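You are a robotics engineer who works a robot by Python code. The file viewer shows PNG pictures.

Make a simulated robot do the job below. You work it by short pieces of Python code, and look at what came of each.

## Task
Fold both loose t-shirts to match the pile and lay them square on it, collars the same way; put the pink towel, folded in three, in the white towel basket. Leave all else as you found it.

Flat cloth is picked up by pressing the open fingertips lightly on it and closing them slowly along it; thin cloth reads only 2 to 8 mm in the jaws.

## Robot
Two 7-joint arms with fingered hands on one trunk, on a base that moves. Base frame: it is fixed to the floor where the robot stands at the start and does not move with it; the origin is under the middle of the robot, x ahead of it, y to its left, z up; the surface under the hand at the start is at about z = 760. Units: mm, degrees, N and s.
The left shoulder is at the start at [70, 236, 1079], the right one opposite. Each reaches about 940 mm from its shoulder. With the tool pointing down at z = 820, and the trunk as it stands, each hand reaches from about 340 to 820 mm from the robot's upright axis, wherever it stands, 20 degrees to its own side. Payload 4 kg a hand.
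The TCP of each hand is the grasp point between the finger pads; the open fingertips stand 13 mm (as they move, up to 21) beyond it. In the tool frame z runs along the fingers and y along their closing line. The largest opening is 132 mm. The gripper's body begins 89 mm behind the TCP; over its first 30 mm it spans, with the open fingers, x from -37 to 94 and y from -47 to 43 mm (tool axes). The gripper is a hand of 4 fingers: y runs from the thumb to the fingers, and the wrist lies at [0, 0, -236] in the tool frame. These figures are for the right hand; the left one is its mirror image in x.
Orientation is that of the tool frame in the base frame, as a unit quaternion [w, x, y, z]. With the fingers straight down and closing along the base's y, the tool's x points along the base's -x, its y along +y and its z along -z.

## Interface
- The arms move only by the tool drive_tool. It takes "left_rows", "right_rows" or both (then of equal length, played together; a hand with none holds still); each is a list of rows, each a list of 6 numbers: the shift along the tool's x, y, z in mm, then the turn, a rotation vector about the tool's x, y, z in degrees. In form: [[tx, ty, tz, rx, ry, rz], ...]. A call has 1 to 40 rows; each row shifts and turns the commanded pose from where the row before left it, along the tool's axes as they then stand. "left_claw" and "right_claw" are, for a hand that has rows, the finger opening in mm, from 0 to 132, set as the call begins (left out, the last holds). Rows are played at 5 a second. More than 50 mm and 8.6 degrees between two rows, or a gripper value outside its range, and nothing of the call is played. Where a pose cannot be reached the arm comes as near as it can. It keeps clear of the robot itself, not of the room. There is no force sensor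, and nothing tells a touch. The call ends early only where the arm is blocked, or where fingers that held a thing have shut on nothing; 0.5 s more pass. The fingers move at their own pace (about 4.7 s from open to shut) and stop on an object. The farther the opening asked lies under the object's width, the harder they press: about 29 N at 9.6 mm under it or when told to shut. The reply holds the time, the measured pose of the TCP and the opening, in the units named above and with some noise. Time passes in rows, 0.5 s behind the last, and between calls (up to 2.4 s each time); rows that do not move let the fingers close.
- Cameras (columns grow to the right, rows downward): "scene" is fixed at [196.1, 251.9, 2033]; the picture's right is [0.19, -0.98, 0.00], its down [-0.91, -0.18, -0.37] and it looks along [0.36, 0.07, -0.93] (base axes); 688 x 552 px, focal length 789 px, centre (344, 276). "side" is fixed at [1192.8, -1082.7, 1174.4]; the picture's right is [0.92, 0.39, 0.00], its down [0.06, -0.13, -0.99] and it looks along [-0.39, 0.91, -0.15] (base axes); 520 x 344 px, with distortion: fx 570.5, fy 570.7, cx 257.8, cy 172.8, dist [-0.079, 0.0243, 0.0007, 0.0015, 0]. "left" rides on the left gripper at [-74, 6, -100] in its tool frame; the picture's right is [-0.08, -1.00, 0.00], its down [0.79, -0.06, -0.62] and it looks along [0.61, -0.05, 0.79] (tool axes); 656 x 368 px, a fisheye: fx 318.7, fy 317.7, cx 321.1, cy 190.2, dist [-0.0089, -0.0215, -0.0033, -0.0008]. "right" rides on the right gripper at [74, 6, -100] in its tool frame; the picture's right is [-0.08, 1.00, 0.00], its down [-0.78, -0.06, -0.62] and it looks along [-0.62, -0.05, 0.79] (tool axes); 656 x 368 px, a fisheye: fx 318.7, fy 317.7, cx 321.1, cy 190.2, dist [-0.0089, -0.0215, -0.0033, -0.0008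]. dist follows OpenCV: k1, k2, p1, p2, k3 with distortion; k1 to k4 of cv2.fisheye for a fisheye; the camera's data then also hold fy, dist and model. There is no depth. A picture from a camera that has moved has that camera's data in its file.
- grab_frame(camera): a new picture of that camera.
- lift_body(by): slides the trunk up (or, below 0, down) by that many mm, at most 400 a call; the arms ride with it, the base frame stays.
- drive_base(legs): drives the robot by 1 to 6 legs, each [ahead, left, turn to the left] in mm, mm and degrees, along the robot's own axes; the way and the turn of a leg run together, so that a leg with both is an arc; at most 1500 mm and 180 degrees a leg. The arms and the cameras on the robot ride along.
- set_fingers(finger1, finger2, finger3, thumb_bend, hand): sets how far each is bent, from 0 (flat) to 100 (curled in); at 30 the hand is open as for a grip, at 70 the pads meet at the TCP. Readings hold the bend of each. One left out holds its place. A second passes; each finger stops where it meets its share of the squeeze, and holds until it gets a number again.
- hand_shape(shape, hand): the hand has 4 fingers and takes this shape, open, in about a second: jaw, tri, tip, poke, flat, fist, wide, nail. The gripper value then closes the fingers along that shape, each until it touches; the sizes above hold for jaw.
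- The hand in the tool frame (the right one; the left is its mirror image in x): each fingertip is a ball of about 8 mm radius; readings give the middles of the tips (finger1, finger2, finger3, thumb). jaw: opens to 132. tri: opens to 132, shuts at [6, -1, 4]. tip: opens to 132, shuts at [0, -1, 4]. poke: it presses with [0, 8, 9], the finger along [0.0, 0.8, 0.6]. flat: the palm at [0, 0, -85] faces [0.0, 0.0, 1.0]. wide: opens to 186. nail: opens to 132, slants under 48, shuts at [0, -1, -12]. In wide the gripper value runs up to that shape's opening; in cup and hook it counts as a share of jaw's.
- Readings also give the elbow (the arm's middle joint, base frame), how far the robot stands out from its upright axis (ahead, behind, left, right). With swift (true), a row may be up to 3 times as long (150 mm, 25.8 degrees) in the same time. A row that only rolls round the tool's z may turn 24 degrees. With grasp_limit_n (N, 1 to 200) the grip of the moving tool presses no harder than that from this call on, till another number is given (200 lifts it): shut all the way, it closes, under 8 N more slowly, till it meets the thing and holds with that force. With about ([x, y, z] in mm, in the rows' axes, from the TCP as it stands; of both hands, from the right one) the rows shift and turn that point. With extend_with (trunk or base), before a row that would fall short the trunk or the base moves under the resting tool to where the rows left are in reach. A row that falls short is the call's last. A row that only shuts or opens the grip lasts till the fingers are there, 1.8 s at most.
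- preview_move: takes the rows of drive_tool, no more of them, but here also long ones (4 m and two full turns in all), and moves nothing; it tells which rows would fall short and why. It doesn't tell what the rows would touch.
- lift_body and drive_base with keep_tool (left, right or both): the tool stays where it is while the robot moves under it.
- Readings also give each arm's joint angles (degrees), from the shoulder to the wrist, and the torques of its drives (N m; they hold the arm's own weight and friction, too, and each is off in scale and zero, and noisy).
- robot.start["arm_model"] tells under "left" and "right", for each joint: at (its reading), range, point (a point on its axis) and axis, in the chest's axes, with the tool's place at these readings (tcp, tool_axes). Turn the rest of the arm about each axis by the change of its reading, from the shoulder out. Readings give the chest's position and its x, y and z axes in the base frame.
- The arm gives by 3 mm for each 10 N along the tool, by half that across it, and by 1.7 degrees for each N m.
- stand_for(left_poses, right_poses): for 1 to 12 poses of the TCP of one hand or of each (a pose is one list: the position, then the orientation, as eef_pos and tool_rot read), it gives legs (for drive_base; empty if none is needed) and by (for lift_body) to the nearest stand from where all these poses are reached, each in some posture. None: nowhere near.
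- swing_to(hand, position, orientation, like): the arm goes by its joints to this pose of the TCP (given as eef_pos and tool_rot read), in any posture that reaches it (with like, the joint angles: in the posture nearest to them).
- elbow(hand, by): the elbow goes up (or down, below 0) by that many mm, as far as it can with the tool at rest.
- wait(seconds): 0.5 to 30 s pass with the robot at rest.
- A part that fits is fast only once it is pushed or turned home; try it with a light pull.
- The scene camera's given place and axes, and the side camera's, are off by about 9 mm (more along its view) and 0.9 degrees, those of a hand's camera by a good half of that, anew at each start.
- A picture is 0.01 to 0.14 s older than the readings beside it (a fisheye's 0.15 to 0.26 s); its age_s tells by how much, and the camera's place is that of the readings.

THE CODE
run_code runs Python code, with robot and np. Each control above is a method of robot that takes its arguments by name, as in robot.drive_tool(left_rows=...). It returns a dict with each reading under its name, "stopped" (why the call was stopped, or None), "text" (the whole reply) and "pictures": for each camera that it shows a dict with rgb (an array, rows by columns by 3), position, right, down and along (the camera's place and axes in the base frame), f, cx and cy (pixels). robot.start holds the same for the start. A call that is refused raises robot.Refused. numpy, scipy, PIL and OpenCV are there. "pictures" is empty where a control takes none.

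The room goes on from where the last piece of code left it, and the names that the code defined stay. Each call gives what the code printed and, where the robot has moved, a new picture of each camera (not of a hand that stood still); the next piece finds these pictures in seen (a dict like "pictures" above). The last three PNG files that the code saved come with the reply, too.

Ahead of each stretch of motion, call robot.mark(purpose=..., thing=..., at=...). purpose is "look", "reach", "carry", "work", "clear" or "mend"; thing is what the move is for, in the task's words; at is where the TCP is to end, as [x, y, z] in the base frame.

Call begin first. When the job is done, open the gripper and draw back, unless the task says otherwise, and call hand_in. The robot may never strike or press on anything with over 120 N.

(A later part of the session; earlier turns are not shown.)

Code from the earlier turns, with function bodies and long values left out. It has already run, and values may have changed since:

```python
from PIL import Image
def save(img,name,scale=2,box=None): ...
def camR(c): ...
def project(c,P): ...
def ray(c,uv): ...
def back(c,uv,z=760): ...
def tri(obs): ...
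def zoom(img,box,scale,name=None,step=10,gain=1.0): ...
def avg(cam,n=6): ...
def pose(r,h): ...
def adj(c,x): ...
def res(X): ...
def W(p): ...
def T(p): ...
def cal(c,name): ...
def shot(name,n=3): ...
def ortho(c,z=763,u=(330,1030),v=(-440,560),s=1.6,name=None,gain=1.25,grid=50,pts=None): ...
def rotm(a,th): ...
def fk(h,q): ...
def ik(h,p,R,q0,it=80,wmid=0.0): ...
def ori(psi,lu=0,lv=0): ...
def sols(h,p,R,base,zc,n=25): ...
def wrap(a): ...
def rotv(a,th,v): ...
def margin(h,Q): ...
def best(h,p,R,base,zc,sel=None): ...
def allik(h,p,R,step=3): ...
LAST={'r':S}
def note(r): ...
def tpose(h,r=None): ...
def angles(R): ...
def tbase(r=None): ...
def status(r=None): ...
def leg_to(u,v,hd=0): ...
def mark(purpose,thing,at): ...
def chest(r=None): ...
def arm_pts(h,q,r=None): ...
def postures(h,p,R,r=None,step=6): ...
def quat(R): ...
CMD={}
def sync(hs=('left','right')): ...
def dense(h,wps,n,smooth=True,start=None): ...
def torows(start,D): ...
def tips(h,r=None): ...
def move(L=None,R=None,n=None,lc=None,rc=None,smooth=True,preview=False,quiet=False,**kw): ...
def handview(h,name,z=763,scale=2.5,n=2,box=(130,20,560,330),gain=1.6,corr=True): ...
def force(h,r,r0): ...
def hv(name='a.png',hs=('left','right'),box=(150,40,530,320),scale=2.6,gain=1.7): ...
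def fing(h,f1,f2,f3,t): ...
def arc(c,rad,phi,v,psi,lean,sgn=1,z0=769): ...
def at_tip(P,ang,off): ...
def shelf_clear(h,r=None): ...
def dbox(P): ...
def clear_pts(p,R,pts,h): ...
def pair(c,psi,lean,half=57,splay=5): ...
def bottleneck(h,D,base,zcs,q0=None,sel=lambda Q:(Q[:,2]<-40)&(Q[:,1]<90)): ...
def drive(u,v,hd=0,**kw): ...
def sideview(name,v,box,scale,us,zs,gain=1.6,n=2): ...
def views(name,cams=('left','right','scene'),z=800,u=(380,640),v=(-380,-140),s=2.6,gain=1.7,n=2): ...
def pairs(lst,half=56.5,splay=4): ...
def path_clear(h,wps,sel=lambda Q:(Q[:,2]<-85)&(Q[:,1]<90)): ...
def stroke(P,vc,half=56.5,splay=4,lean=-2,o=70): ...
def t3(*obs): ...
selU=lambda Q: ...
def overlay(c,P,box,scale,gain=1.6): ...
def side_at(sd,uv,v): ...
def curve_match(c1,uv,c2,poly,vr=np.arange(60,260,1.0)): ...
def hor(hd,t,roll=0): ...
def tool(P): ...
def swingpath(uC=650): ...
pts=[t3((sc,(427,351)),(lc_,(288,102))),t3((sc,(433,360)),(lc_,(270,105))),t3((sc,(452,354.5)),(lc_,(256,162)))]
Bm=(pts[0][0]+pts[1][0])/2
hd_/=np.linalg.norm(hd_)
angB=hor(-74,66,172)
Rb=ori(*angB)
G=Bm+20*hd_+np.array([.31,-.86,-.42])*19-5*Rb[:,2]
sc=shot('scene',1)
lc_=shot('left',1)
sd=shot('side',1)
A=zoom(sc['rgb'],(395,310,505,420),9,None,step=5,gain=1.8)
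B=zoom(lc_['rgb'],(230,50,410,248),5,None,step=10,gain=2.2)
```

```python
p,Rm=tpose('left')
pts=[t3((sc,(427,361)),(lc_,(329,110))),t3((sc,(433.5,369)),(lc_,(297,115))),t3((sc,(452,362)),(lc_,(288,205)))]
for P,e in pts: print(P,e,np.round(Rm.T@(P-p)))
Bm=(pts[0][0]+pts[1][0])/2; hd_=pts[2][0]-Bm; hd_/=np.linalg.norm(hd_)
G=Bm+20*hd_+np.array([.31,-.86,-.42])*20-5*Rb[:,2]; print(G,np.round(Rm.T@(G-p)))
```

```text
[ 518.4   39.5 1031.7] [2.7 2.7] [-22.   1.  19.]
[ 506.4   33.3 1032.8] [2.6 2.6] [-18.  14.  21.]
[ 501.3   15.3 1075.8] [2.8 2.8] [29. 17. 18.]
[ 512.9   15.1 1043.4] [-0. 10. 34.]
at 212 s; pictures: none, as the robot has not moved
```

```python
c0=CMD['left'][:3].copy()
w1=c0+Rb@np.array([0,7,12.]); w2=c0+Rb@np.array([0,5,36.])
r=move(L=[tuple(w)+angB for w in (w1,w2)],n=[2,3])
sc=shot('scene',1); lc_=shot('left',1)
A=zoom(sc['rgb'],(395,310,505,420),9,None,step=5,gain=1.8)
B=zoom(lc_['rgb'],(230,50,410,248),5,None,step=10,gain=2.2)
Image.fromarray(np.hstack([A,B])).save('a.png')
```

```text
["left joints allow a turn about the tool's z of: [160.0, -210.0]"]
left at [ 518.3   14.2 1042.8] [-172.4  -18.    63.5] err [-0.3 -0.8 -1.5] open 41.2 q [  92.   41. -120.   99.    3.   14.  -18.] tip z [1007.9 1028.8 1049.8 1038.2]
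at 216 s; pictures: scene, left, side, a.png
```

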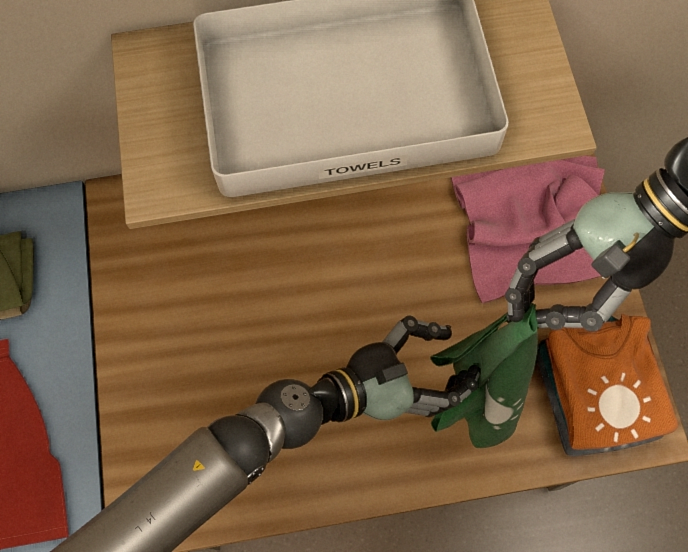

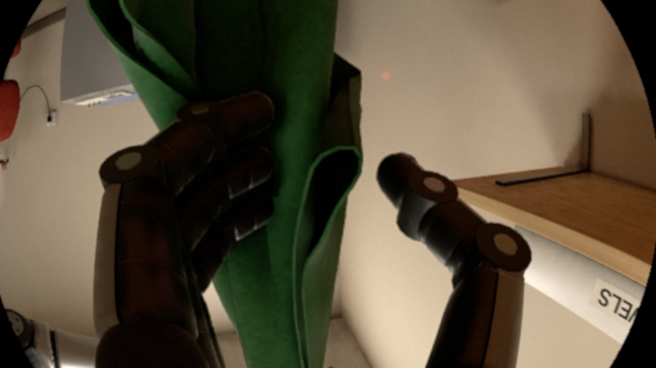

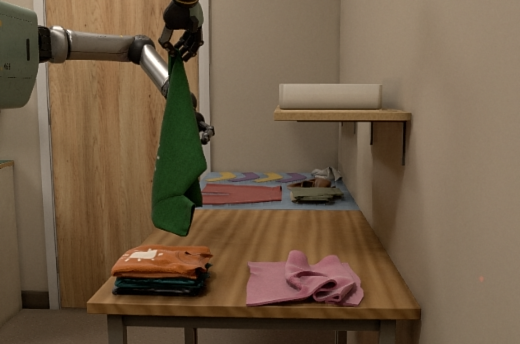

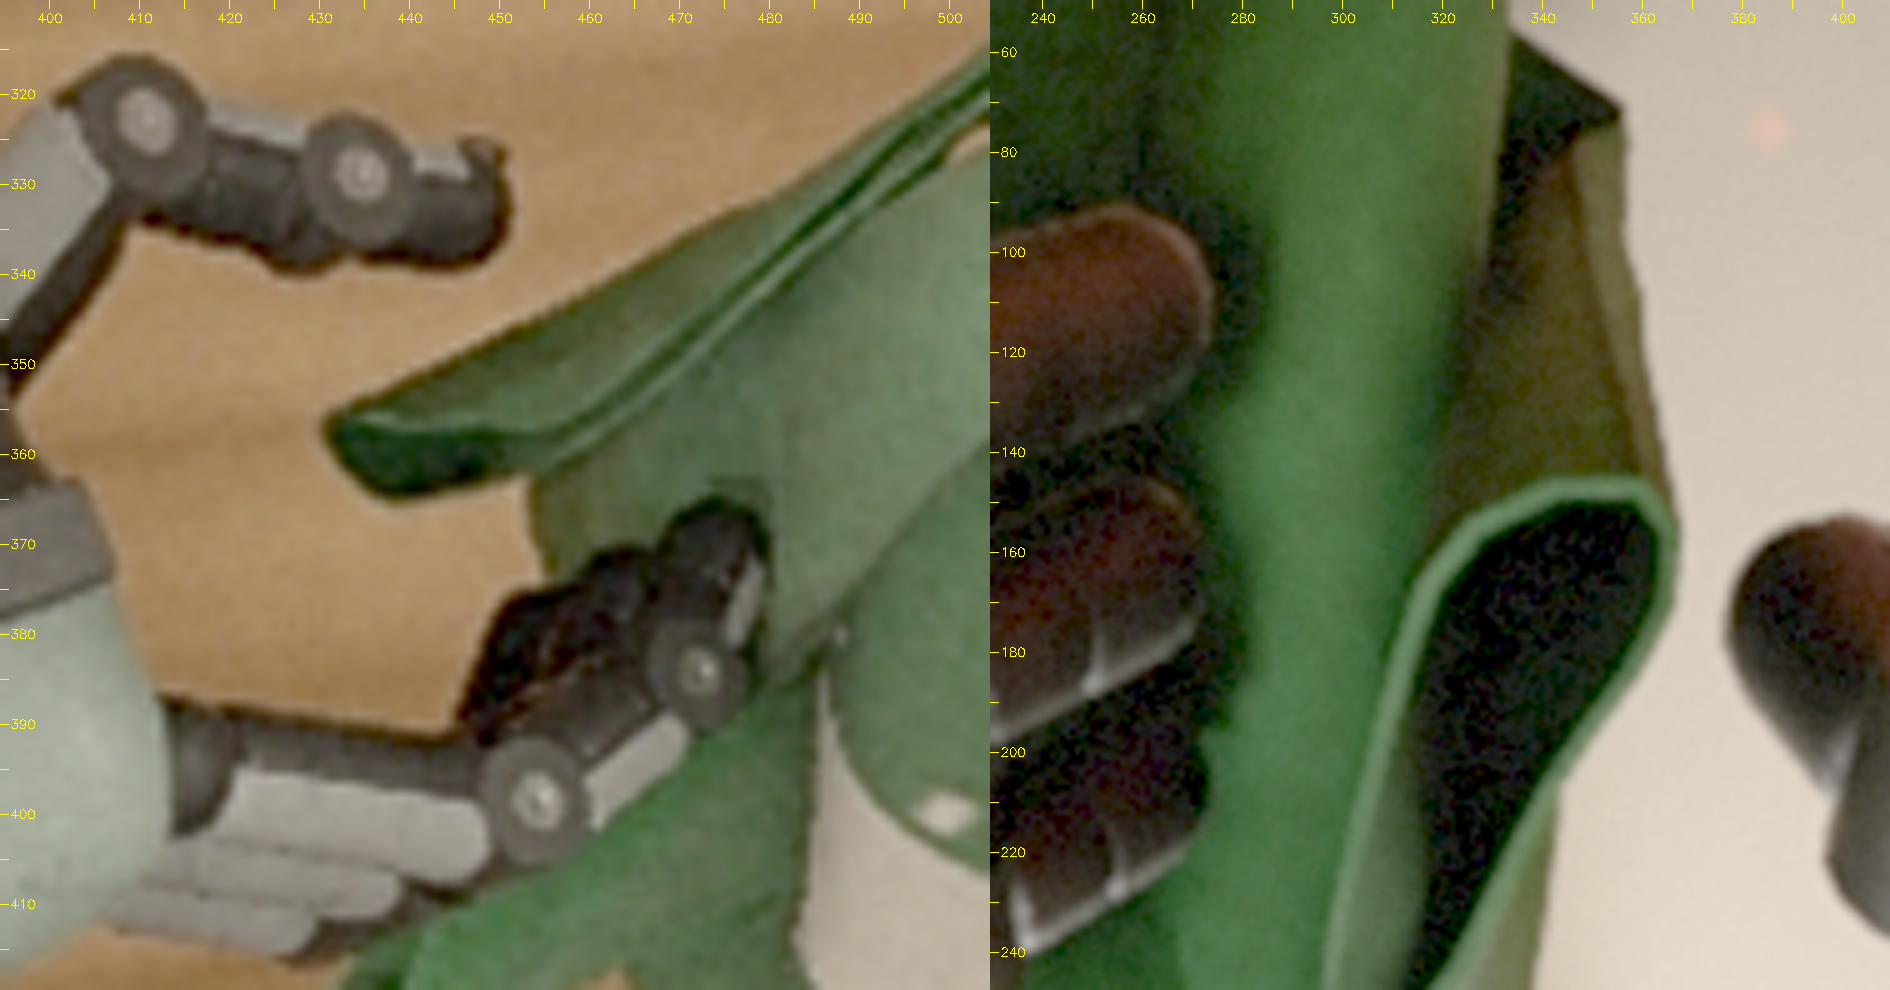

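```python
sc=shot('scene',1); lc_=shot('left',1)
A=zoom(sc['rgb'],(395,310,505,420),9,None,step=5,gain=1.8)
B=zoom(lc_['rgb'],(230,110,410,308),5,None,step=10,gain=2.2)
Image.fromarray(np.hstack([A,B])).save('a.png')
p,Rm=tpose('left')
pts=[t3((sc,(431,357)),(lc_,(364,152))),t3((sc,(438,364)),(lc_,(322,158)))]
for P,e in pts: print(P,e,np.round(Rm.T@(P-p)))
print([np.round(project(sc,W(t))) for t in tips('left')],[np.round(project(lc_,W(t))) for t in tips('left')])
```

```text
[ 524.4   34.  1030.4] [4.3 4.3] [-20.  -9. -11.]
[ 512.7   26.6 1032.2] [3.4 3.4] [-15.   4.  -8.]
[array([448., 378.]), array([459., 374.]), array([469., 369.]), array([439., 331.])] [array([247., 115.]), array([249., 167.]), array([253., 210.]), array([393., 179.])]
at 216 s; pictures: a.png
```

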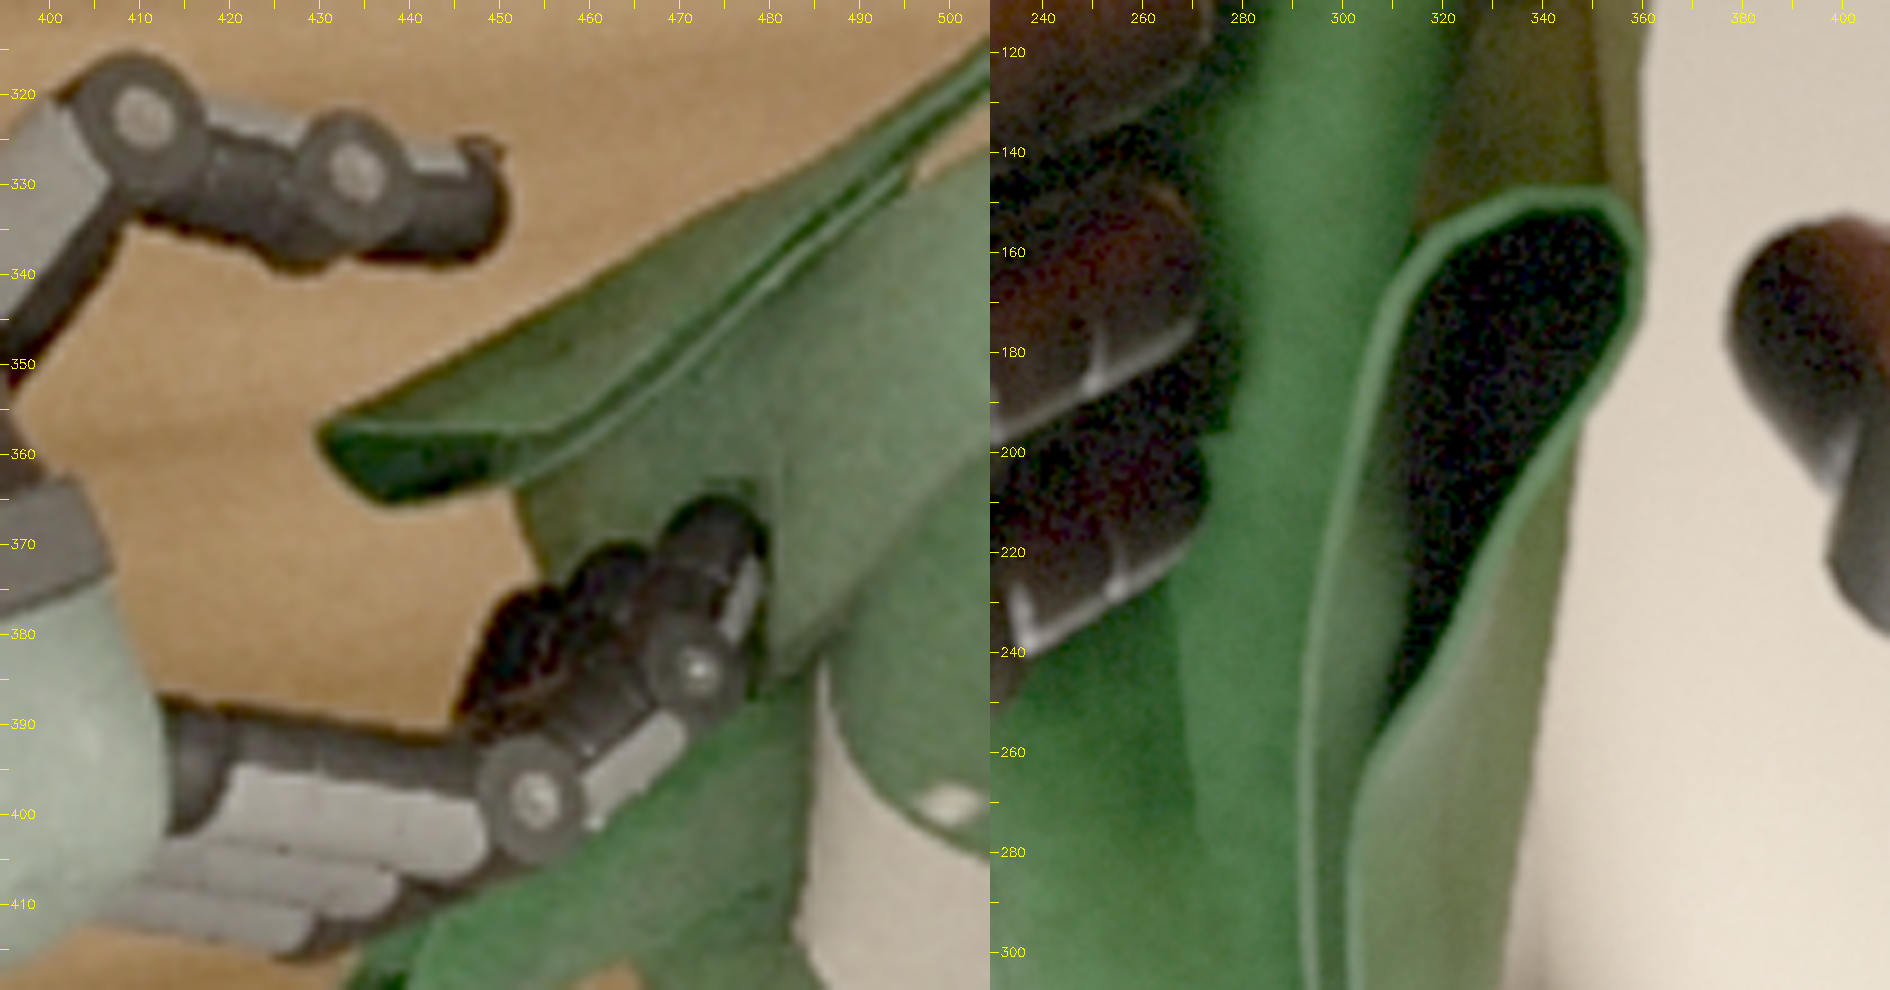

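```python
r=fing('left',69,70,69,70)
sc=shot('scene',1); lc_=shot('left',2)
A=zoom(sc['rgb'],(395,310,505,420),9,None,step=5,gain=1.8)
B=zoom(lc_['rgb'],(230,80,410,278),5,None,step=10,gain=2.4)
Image.fromarray(np.hstack([A,B])).save('a.png')
```

```text
left open 15.8 [69.0, 69.0, 69.0, 70.0] [[-23.3, 11.0, 5.1], [0.0, 9.9, 5.3], [23.3, 10.8, 4.8], [1.1, -10.5, 4.2]]
at 219 s; pictures: scene, left, side, a.png
```

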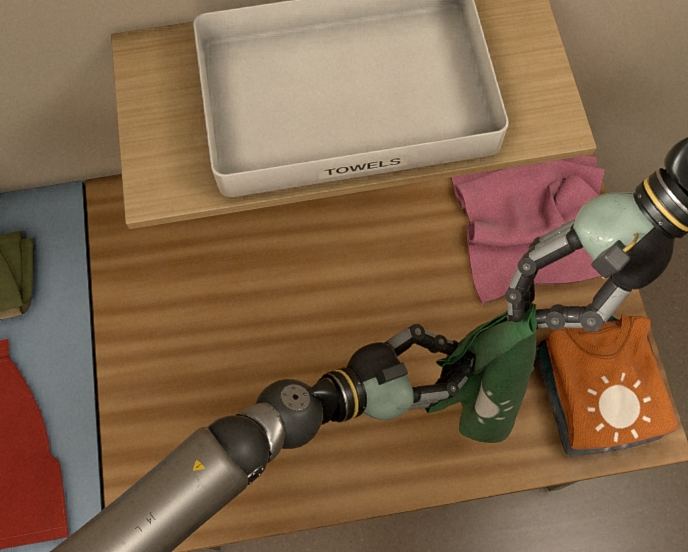

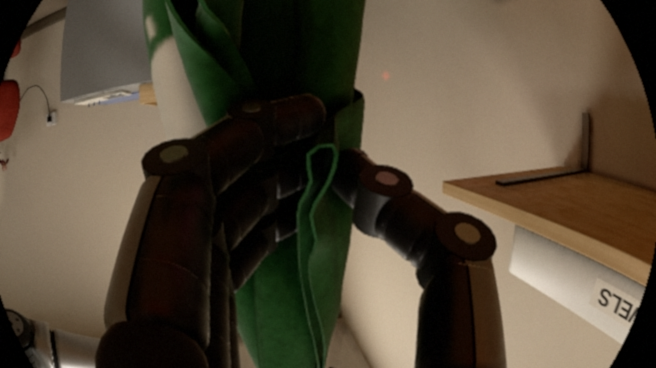

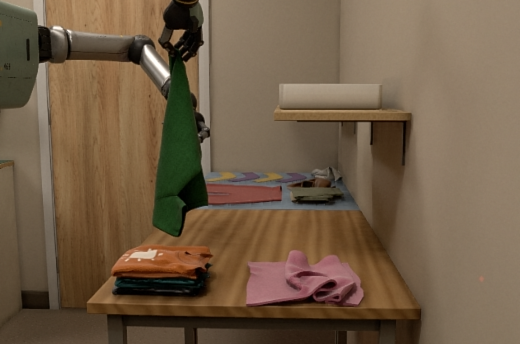

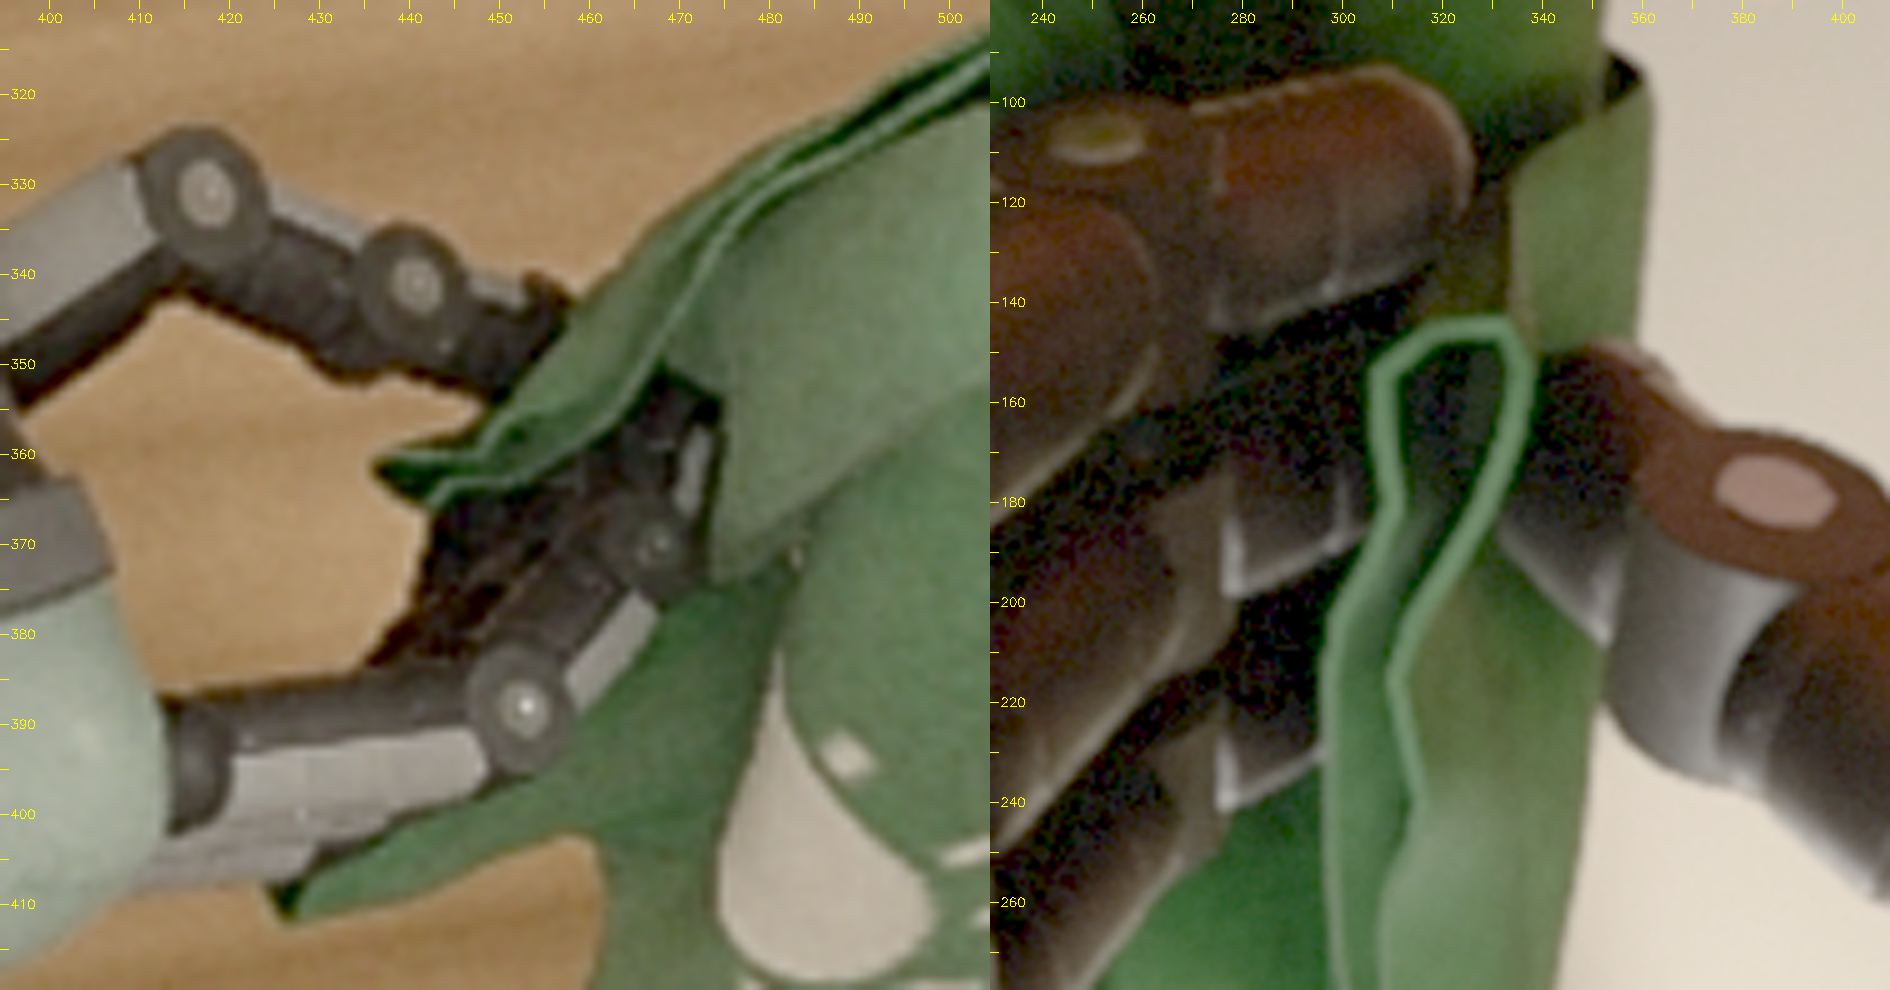

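```python
CMD['left'][3]=188.
Lw=[(521,72,1072,186,-14,48),(518,150,1148,183,-12,28),(512,186,1225,180,-14,12)]
Rw=[(492,-42,1268,85,6,-28),(498,-44,1262,135,-8,-10),(508,-46,1255,180,-20,0)]
for l,r_ in zip(Lw,Rw): print(np.round(np.linalg.norm(np.array(l[:3])-r_[:3])))
move(L=Lw,R=Rw,n=[7,8,7],preview=True)
zc=1321
for bu in (-87,-30):
  for z,ln,un,uf in ((1200,0,430,675),(1000,15,455,700),(790,35,470,715)):
    print('base u',bu,'z',z)
    for dv in (-250,-150,-50,50,150,250):
        a=best('left',(un,dv,z),ori(270,-15,ln),[bu,0,0],zc); b_=best('right',(uf,dv,z),ori(270,-32,ln),[bu,0,0],zc)
        print('   ',dv,a and a[:2],b_ and b_[:2])
```

```text
229.0
226.0
234.0
left rows 22 max step 14.9 2.6
right rows 22 max step 2.1 7.2
every row is in reach
base u -87 z 1200
    -250 None (23, [123, 29, -124, 74, -57, 9, -132])
    -150 (9, [129, -14, -106, 75, -74, 28, 90]) (25, [122, 18, -122, 72, -59, 9, -123])
    -50 (22, [141, -1, -120, 98, -55, 32, 99]) (24, [120, 4, -122, 63, -60, 12, -117])
    50 (24, [142, 14, -123, 109, -57, 27, 93]) (11, [110, -12, -106, 36, -73, 4, -129])
    150 (17, [140, 31, -121, 115, -67, 22, 81]) None
    250 (11, [150, 40, -136, 118, -63, 23, 69]) None
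base u -87 z 1000
    -250 (6, [84, -17, -87, 59, -73, -18, 72]) (34, [49, 14, -23, 68, -35, -81, 138])
    -150 (22, [98, -1, -105, 86, -60, -5, 87]) (30, [52, 7, -32, 64, -28, -83, 141])
    -50 (31, [104, 14, -112, 101, -53, -5, 87]) (20, [59, -3, -41, 51, -27, -82, 150])
    50 (30, [103, 30, -113, 110, -54, -6, 78]) (4, [68, -19, -46, 26, -13, -74, 144])
    150 (31, [104, 46, -115, 113, -53, -4, 66]) None
    250 (28, [103, 60, -113, 112, -56, 0, 51]) None
base u -87 z 790
    -250 (16, [53, -7, -85, 50, -33, -16, 33]) None
    -150 (33, [54, 10, -86, 69, -34, -17, 36]) None
    -50 (48, [55, 25, -89, 80, -32, -12, 36]) None
    50 (53, [56, 37, -90, 85, -31, -5, 33]) None
    150 (52, [55, 48, -89, 85, -32, 3, 27]) None
    250 (52, [56, 55, -90, 80, -32, 14, 21]) None
base u -30 z 1200
    -250 None (24, [128, 36, -123, 90, -60, 4, -126])
    -150 (11, [134, -12, -104, 88, -70, 29, 102]) (23, [128, 23, -124, 89, -58, 6, -114])
    -50 (24, [145, 1, -116, 108, -54, 30, 108]) (22, [128, 8, -125, 82, -57, 10, -105])
    50 (23, [147, 16, -120, 120, -55, 27, 102]) (17, [123, -6, -119, 67, -63, 12, -105])
    150 (17, [147, 33, -123, 127, -63, 23, 90]) None
    250 (11, [-22, 136, 42, 129, -63, 23, 75]) None
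base u -30 z 1000
    -250 (7, [84, -16, -88, 72, -76, -21, 84]) (27, [39, 9, -29, 81, 57, -88, 57])
    -150 (22, [102, -1, -109, 97, -57, -7, 99]) (24, [45, 5, -43, 75, 58, -91, 69])
    -50 (30, [105, 14, -113, 112, -54, -10, 96]) (22, [49, 0, -39, 71, -25, -93, 147])
    50 (23, [99, 34, -106, 120, -61, -13, 84]) (12, [56, -11, -47, 55, -18, -89, 150])
    150 (19, [107, 49, -118, 125, -53, -9, 72]) None
    250 (21, [101, 67, -110, 123, -59, -5, 54]) None
base u -30 z 790
    -250 (21, [49, -2, -85, 65, -32, -26, 36]) (33, [47, 10, -65, 42, 3, -67, 138])
    -150 (38, [51, 15, -88, 81, -32, -24, 39]) (15, [54, -8, -72, 20, -5, -64, 150])
    -50 (52, [50, 29, -87, 91, -31, -20, 36]) None
    50 (48, [42, 42, -75, 96, -36, -15, 27]) None
    150 (48, [44, 53, -79, 96, -33, -4, 24]) None
    250 (52, [50, 62, -88, 92, -29, 9, 21]) None
at 223 s; pictures: scene, side
```

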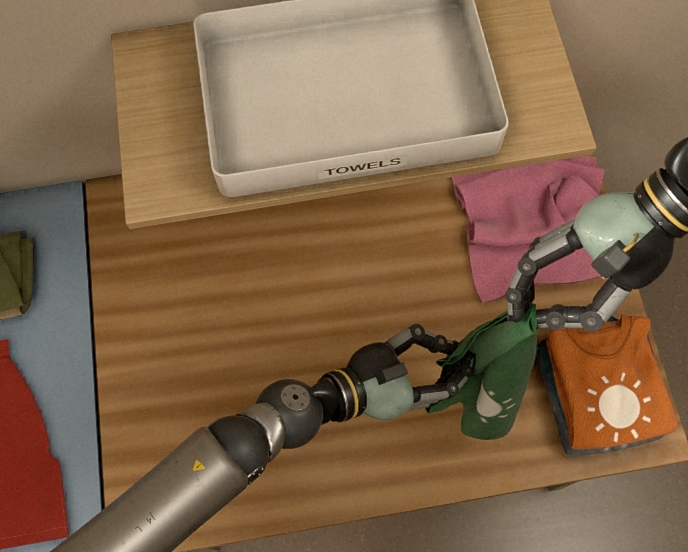

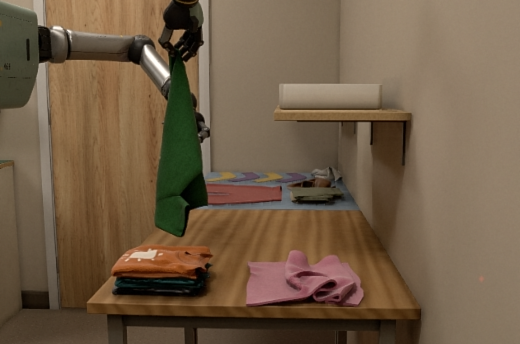

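```python
mark('carry','green t-shirt',Lw[-1][:3])
r=move(L=Lw,R=Rw,n=[7,8,7])
sc=shot('scene',1); sd=shot('side',1)
A=zoom(sc['rgb'],(240,250,600,500),3.2,None,step=20,gain=1.7)
B=zoom(sd['rgb'],(120,20,260,240),3.7,None,step=10,gain=1.9)
Image.fromarray(np.hstack([A[:800],B[:800]])).save('a.png')
```

```text
["left joints allow a turn about the tool's z of: [160.0, -200.0]", "right joints allow a turn about the tool's z of: [190.0, -170.0]"]
left at [ 511.6  185.5 1224.6] [180.  -14.   12.1] err [-0.4 -0.5 -0.4] open 15.4 q [ 138.   33. -126.   99.  -57.   30.  -21.] tip z [1204.3 1209.2 1214.3 1215.4]
right at [ 508.   -46.4 1254.9] [179.9 -19.8   0. ] err [ 0.  -0.4 -0.1] open 15.8 q [ 144.   14. -127.   97.  -58.   30.   -9.] tip z [1238.3 1238.1 1239.1 1246.7]
at 229 s; pictures: scene, right, left, side, a.png
```

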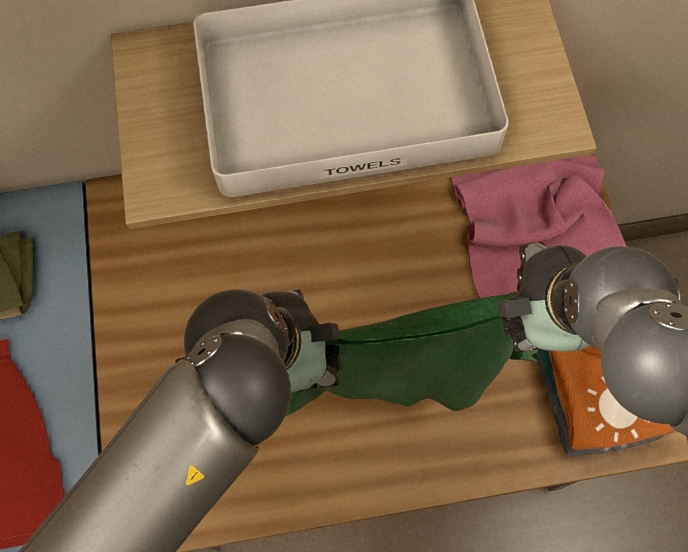

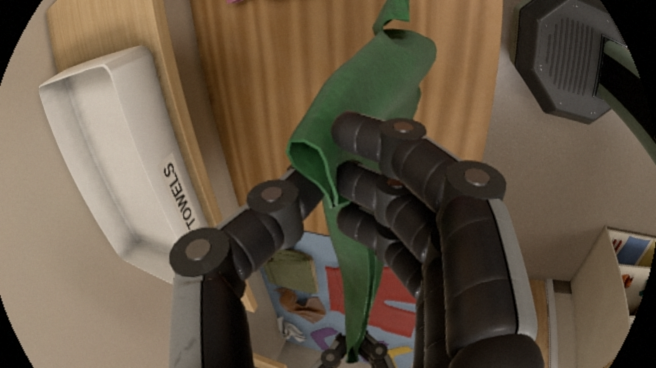

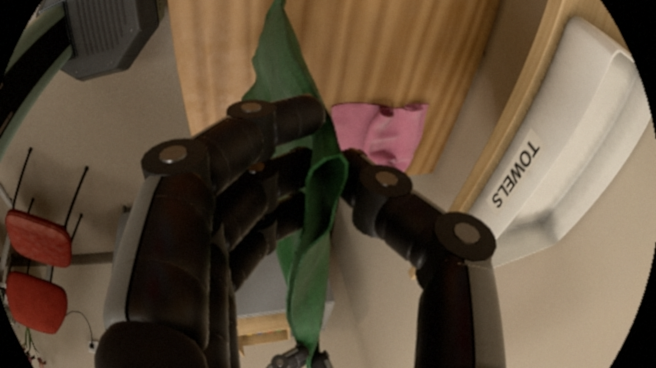

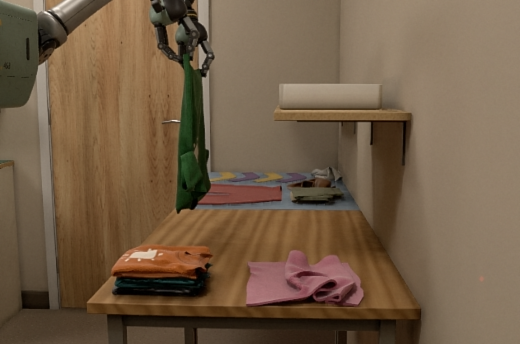

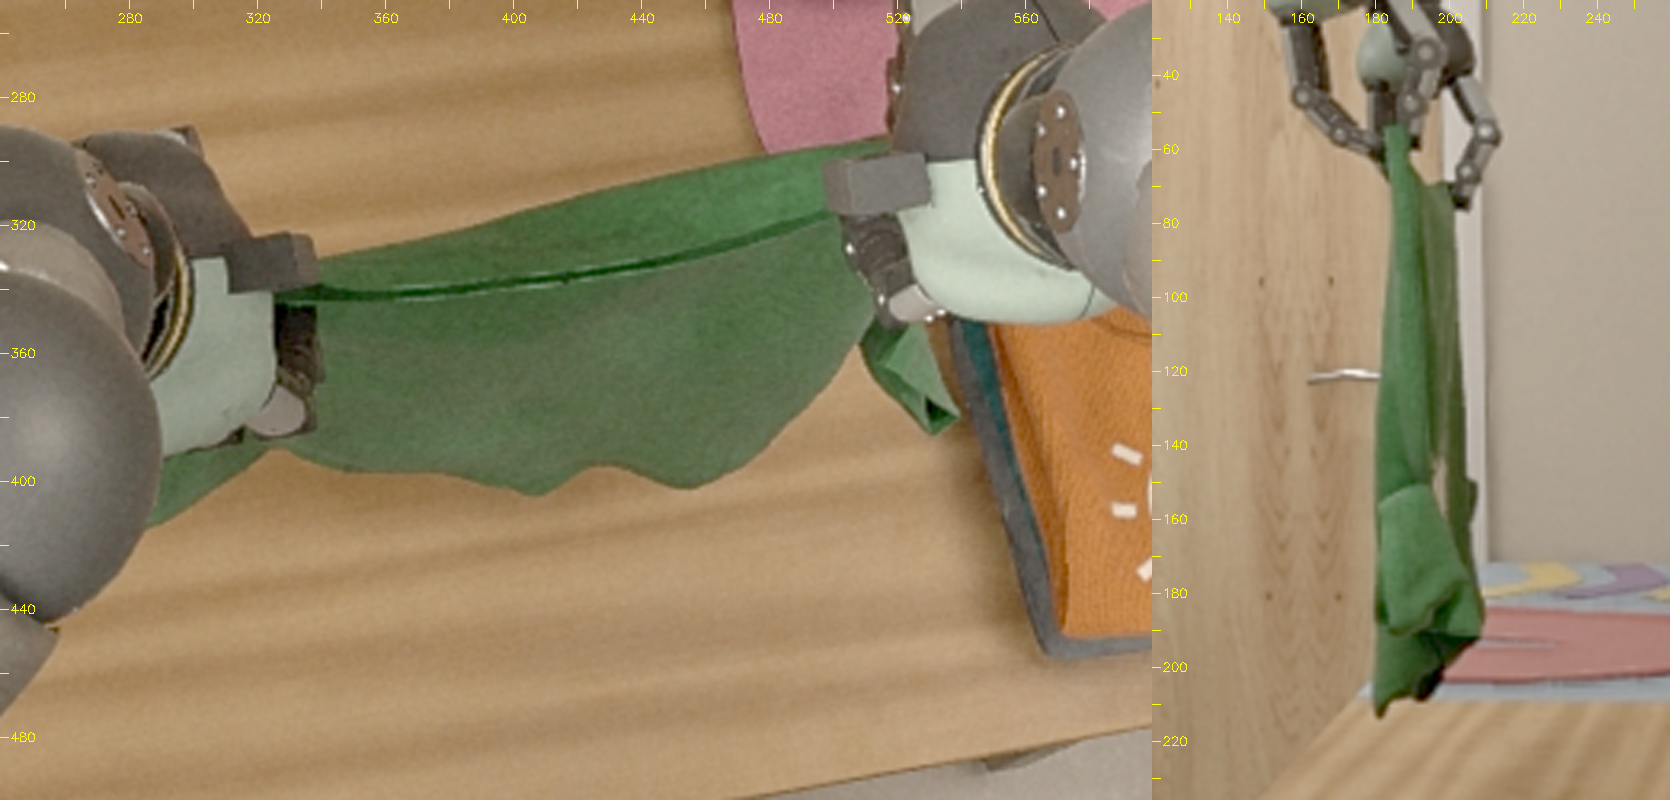

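```python
import itertools, time
selR=lambda Q:(Q[:,6]<20)&(Q[:,2]<-60)
selL=lambda Q:(Q[:,2]<-60)
def laypath(v0=70,uc=595,half=122):
    out=[]
    for dv,z,ln,du in ((0,1160,0,-35),(130,1030,8,-12),(270,895,20,0),(410,790,32,0)):
        out.append(((uc+du-half,v0+dv,z,270,-14,ln),(uc+du+half,v0+dv,z,270,-30,ln)))
    return out
t0=time.time(); res=[]
for bu,bv,bh,zc in itertools.product((-20,50),(100,200,300),(0,20,40),(1150,1250)):
    ms=[]
    for l,r_ in laypath()[::-1]:
        a=best('right',r_[:3],ori(*r_[3:]),[bu,bv,bh],zc,selR)
        if a is None: ms.append(-99); break
        b_=best('left',l[:3],ori(*l[3:]),[bu,bv,bh],zc,selL)
        if b_ is None: ms.append(-99); break
        ms+= [a[0],b_[0]]
    res.append((min(ms),bu,bv,bh,zc,ms))
    if time.time()-t0>100: break
for x in sorted(res,reverse=True)[:10]: print(x)
print(len(res),time.time()-t0)
```

```text
(-99, 50, 300, 40, 1250, [2, 37, 7, 17, -99])
(-99, 50, 300, 40, 1150, [1, 39, 0, 17, -99])
(-99, 50, 300, 20, 1250, [-99])
(-99, 50, 300, 20, 1150, [-99])
(-99, 50, 300, 0, 1250, [-99])
(-99, 50, 300, 0, 1150, [-99])
(-99, 50, 200, 40, 1250, [-99])
(-99, 50, 200, 40, 1150, [-99])
(-99, 50, 200, 20, 1250, [-99])
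(-99, 50, 200, 20, 1150, [-99])
36 0.10937809944152832
at 229 s; pictures: none, as the robot has not moved
```

```python
for zc in (1321,1200):
  for z,ln in ((1160,0),(1030,8),(895,15),(790,20),(790,0)):
    for lu in (-30,-15):
        row=[]
        for dv in (-350,-250,-150,-50,50):
            a=best('right',(715,dv,z),ori(270,lu,ln),[20,0,0],zc,selR); row.append(a and (a[0],a[1][6]))
        print(zc,z,ln,lu,row)
  for z,ln in ((1160,0),(1030,8),(895,15),(790,20)):
        row=[]
        for dv in (-350,-250,-150,-50,50):
            a=best('left',(470,dv,z),ori(270,-10,ln),[20,0,0],zc,selL); row.append(a and (a[0]))
        print('L',zc,z,ln,row)
```

```text
1321 1160 0 -30 [(21, -141), (23, -126), (24, -114), (25, -105), (19, -105)]
1321 1160 0 -15 [(14, -147), (17, -132), (19, -123), (19, -117), (7, -117)]
1321 1030 8 -30 [(26, -138), (23, -123), (22, -111), (22, -105), (13, -111)]
1321 1030 8 -15 [(21, -141), (20, -129), (20, -120), (17, -117), None]
1321 895 15 -30 [(29, -141), (28, -129), (24, -117), (20, -114), (11, -159)]
1321 895 15 -15 [(23, -144), (21, -132), (19, -123), (11, -159), None]
1321 790 20 -30 [(28, -144), (33, -138), (30, -141), (16, -153), None]
1321 790 20 -15 [(25, -147), (25, -141), (12, -159), None, None]
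1321 790 0 -30 [(22, -147), (28, -144), (34, -138), (32, -138), (17, -153)]
1321 790 0 -15 [(22, -150), (28, -144), (32, -138), (20, -150), None]
L 1321 1160 0 [None, None, 11, 24, 24]
L 1321 1030 8 [None, 1, 16, 28, 21]
L 1321 895 15 [None, 8, 22, 30, 28]
L 1321 790 20 [None, 12, 29, 39, 40]
1200 1160 0 -30 [(18, -141), (17, -129), (21, -117), (21, -108), (15, -111)]
1200 1160 0 -15 [(7, -153), (11, -141), (12, -132), (13, -126), None]
1200 1030 8 -30 [(20, -135), (19, -123), (21, -111), (20, -105), (11, -108)]
1200 1030 8 -15 [(12, -144), (14, -132), (15, -123), (15, -117), None]
1200 895 15 -30 [(24, -135), (21, -120), (19, -108), (17, -102), (6, -117)]
1200 895 15 -15 [(18, -138), (16, -126), (16, -120), (12, -120), None]
1200 790 20 -30 [(29, -138), (23, -123), (20, -111), (14, -114), (7, -165)]
1200 790 20 -15 [(21, -138), (18, -129), (16, -123), (10, -162), None]
1200 790 0 -30 [(25, -147), (34, -138), (33, -129), (31, -117), (22, -147)]
1200 790 0 -15 [(25, -147), (29, -138), (27, -129), (25, -123), (10, -159)]
L 1200 1160 0 [None, None, 10, 20, 18]
L 1200 1030 8 [None, 1, 18, 31, 21]
L 1200 895 15 [None, 7, 22, 28, 19]
L 1200 790 20 [None, 12, 27, 33, 26]
at 229 s; pictures: none, as the robot has not moved
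```

```python
mark('carry','green t-shirt',(570,0,1190))
r=drive(-15,150,0)
for h in CMD: CMD[h][3]=180.
print(CMD)
def form(c,ang,half,zl,zr,psi,ll,lr):
    d=half*np.array([np.cos(np.radians(ang)),np.sin(np.radians(ang))])
    return (c[0]+d[0],c[1]+d[1],zl,psi)+tuple(ll),(c[0]-d[0],c[1]-d[1],zr,psi)+tuple(lr)
F=[form((572,130),118,119,1218,1238,208,(-16,10),(-28,-3)),form((568,55),150,121,1205,1220,240,(-20,6),(-38,-3)),form((568,5),180,123,1188,1200,270,(-24,2),(-44,0))]
move(L=[f[0] for f in F],R=[f[1] for f in F],n=[7,7,7],preview=True)
lay1=[((446,25,1140,270,-24,3),(693,25,1152,270,-44,2)),((448,100,1065,270,-24,8),(696,100,1076,270,-44,5)),((452,185,985,270,-22,14),(701,185,994,270,-44,8))]
print('clear',path_clear('right',[f[1] for f in F]+[l[1] for l in lay1],selR))
for l,r_ in F+lay1:
    print(best('left',l[:3],ori(*l[3:]),tbase(),1321,selL),best('right',r_[:3],ori(*r_[3:]),tbase(),1321,selR))
```

```text
t 231.7 base [-20.1 151.3  -0.4] chest z 1320.9
left [ 583.6  306.7 1224.5] [179.9 -13.9  12. ] open 15.4 q [ 138.1   32.6 -126.    99.1  -57.5   30.   -20.9] elbow [ 271.4  552.6 1537. ]
right [ 579.2   74.6 1254.7] [179.8 -19.8   0.2] open 15.8 q [ 144.2   13.5 -126.7   97.2  -58.5   29.5   -8.7] elbow [ 267.8 -141.5 1589.1]
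{'left': array([ 583.6,  306.7, 1224.5,  180. ,  -13.9,   12. ]), 'right': array([ 579.2,   74.6, 1254.7,  180. ,  -19.8,    0.2])}
left rows 21 max step 20.2 4.6
right rows 21 max step 11.2 5.0
every row is in reach
clear [161.5, 120.6, 96.1, 73.8, 40.2, 19.8]
(25, [141, 28, -122, 112, -55, 24, 24], [263, 524, 1559]) (22, [137, 23, -125, 96, -58, 15, -45], [284, -197, 1550])
(25, [145, 8, -118, 114, -50, 22, 78], [261, 404, 1597]) (24, [127, 31, -117, 97, -60, -3, -84], [303, -239, 1498])
(12, [136, -11, -106, 98, -65, 18, 111], [285, 289, 1558]) (27, [125, 27, -120, 98, -56, -12, -111], [317, -220, 1493])
(14, [131, -9, -108, 104, -63, 11, 114], [308, 303, 1538]) (25, [120, 22, -122, 97, -56, -17, -108], [339, -194, 1474])
(25, [123, 4, -116, 119, -56, -7, 114], [347, 378, 1502]) (26, [110, 8, -121, 87, -58, -22, -102], [377, -109, 1427])
(19, [93, 31, -104, 125, -65, -27, 90], [364, 534, 1332]) (22, [66, 1, -68, 66, -61, -70, -150], [368, -64, 1191])
at 232 s; pictures: scene, right, left, side
```

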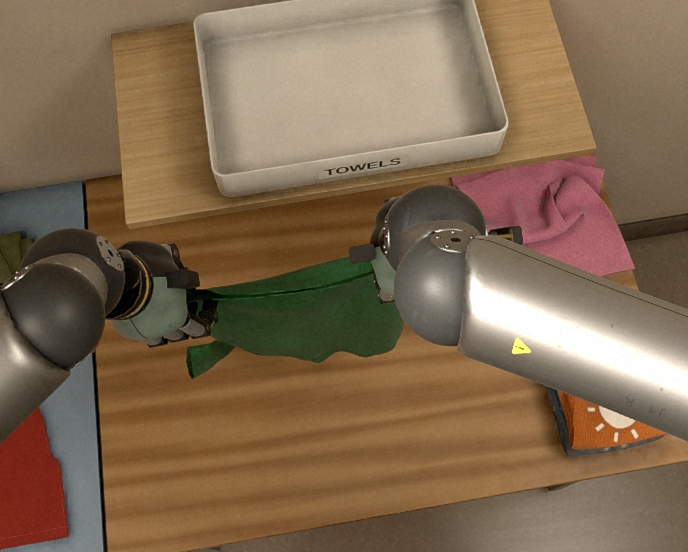

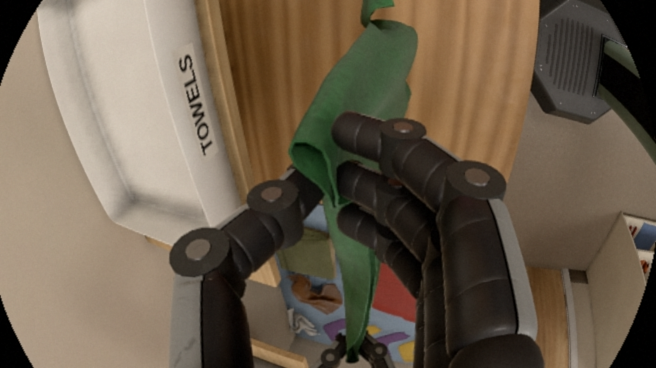

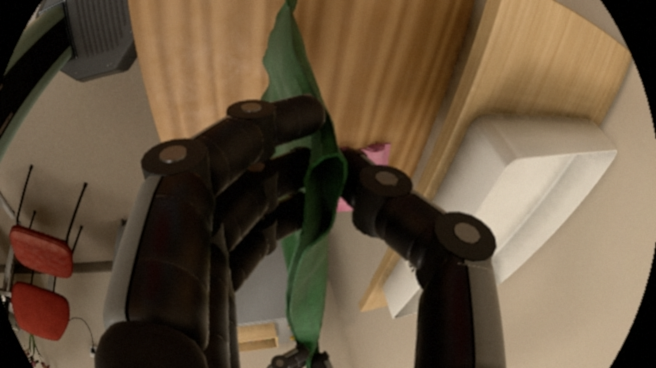

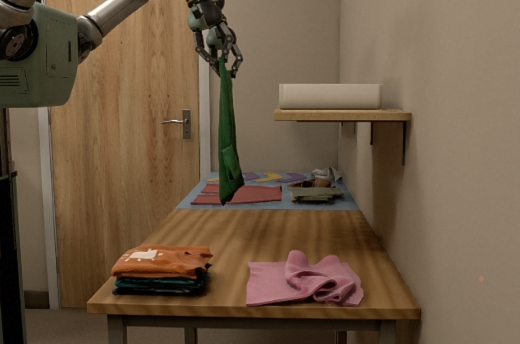

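```python
r=move(L=[f[0] for f in F],R=[f[1] for f in F],n=[7,7,8])
```

```text
["left joints allow a turn about the tool's z of: [120.0, -60.0]", "right joints allow a turn about the tool's z of: [290.0, -70.0]"]
left at [ 445.4    2.9 1187.3] [-90.1 -24.    2. ] err [ 0.4 -2.1 -0.7] open 15.4 q [ 132.  -10. -100.   98.  -72.   15.  110.] tip z [1165.5 1174.6 1184.8 1175.6]
right at [ 691.4    3.6 1199.6] [-90.4 -43.9   0.1] err [ 0.4 -1.4 -0.4] open 15.8 q [ 130.   26. -126.  101.  -53.  -11. -107.] tip z [1203.6 1187.2 1173.  1188.4]
at 242 s; pictures: scene, right, left, side
```

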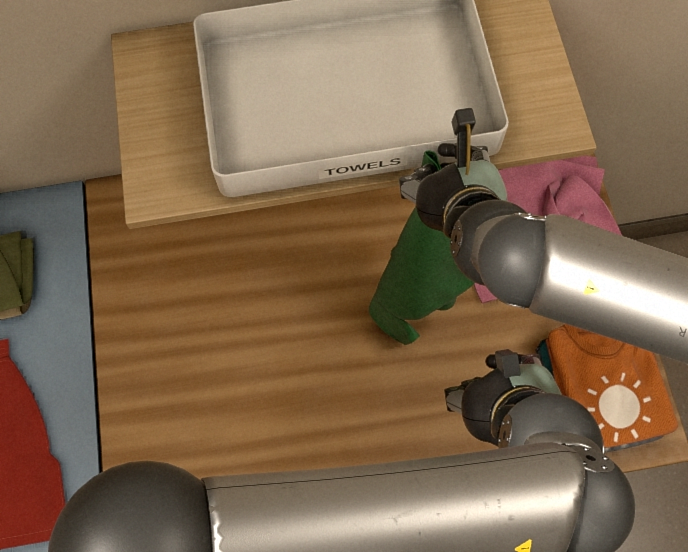

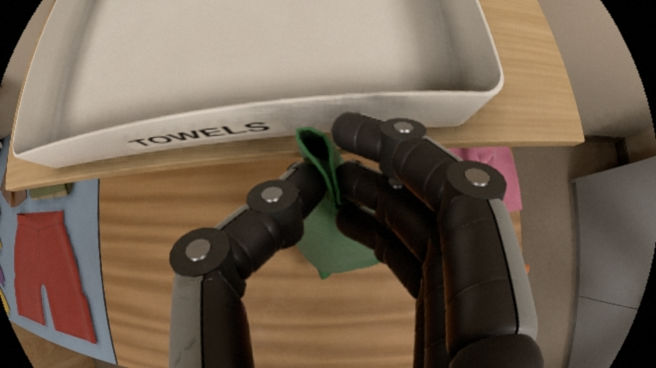

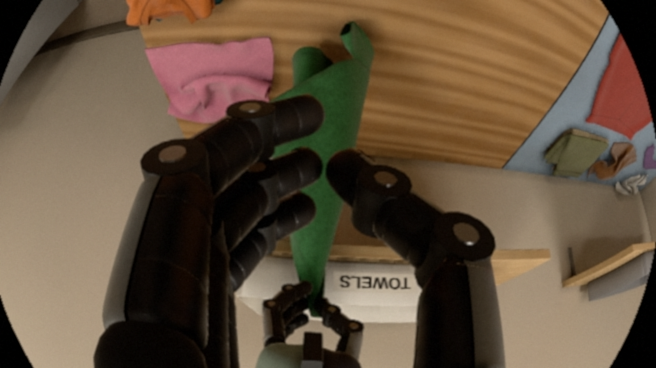

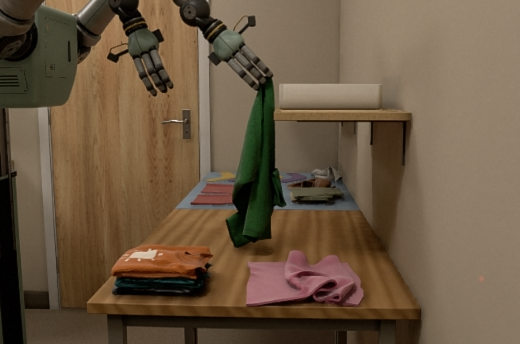

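```python
c,im=sideview('a.png',5,(110,50,330,270),5,[350,400,450,500,550,600,650,700,750,800],[760,800,900,1000,1100,1200],gain=1.9,n=1)
```

```text
at 245 s; pictures: a.png
```

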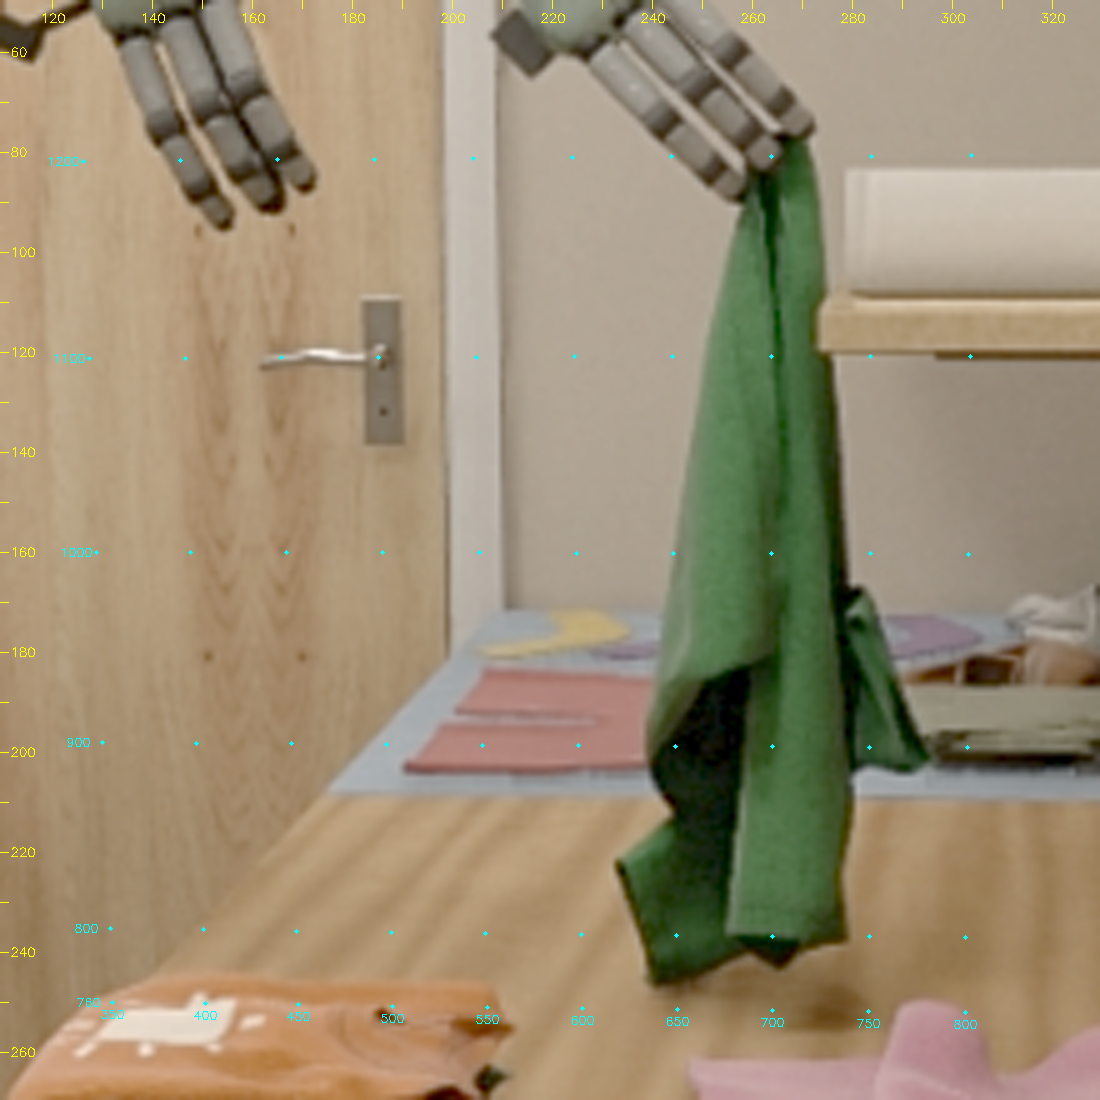

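```python
r=LAST['r']
for h in ('left','right'): print(h,r[h+'_opening'],r[h+'_bend'],r[h+'_fingertips'])
hv('a.png',box=(230,90,430,270),scale=4.5,gain=2)
```

```text
left 15.4 [69.0, 69.0, 69.0, 70.0] [[-23.3, 11.0, 5.1], [0.2, 8.9, 5.6], [23.3, 10.8, 4.8], [1.1, -10.5, 4.2]]
right 15.8 [69.0, 69.0, 70.0, 70.0] [[23.1, 10.2, 5.5], [-0.1, 9.5, 5.9], [-21.8, 8.8, 4.8], [-0.7, -10.0, 3.8]]
at 246 s; pictures: a.png
```

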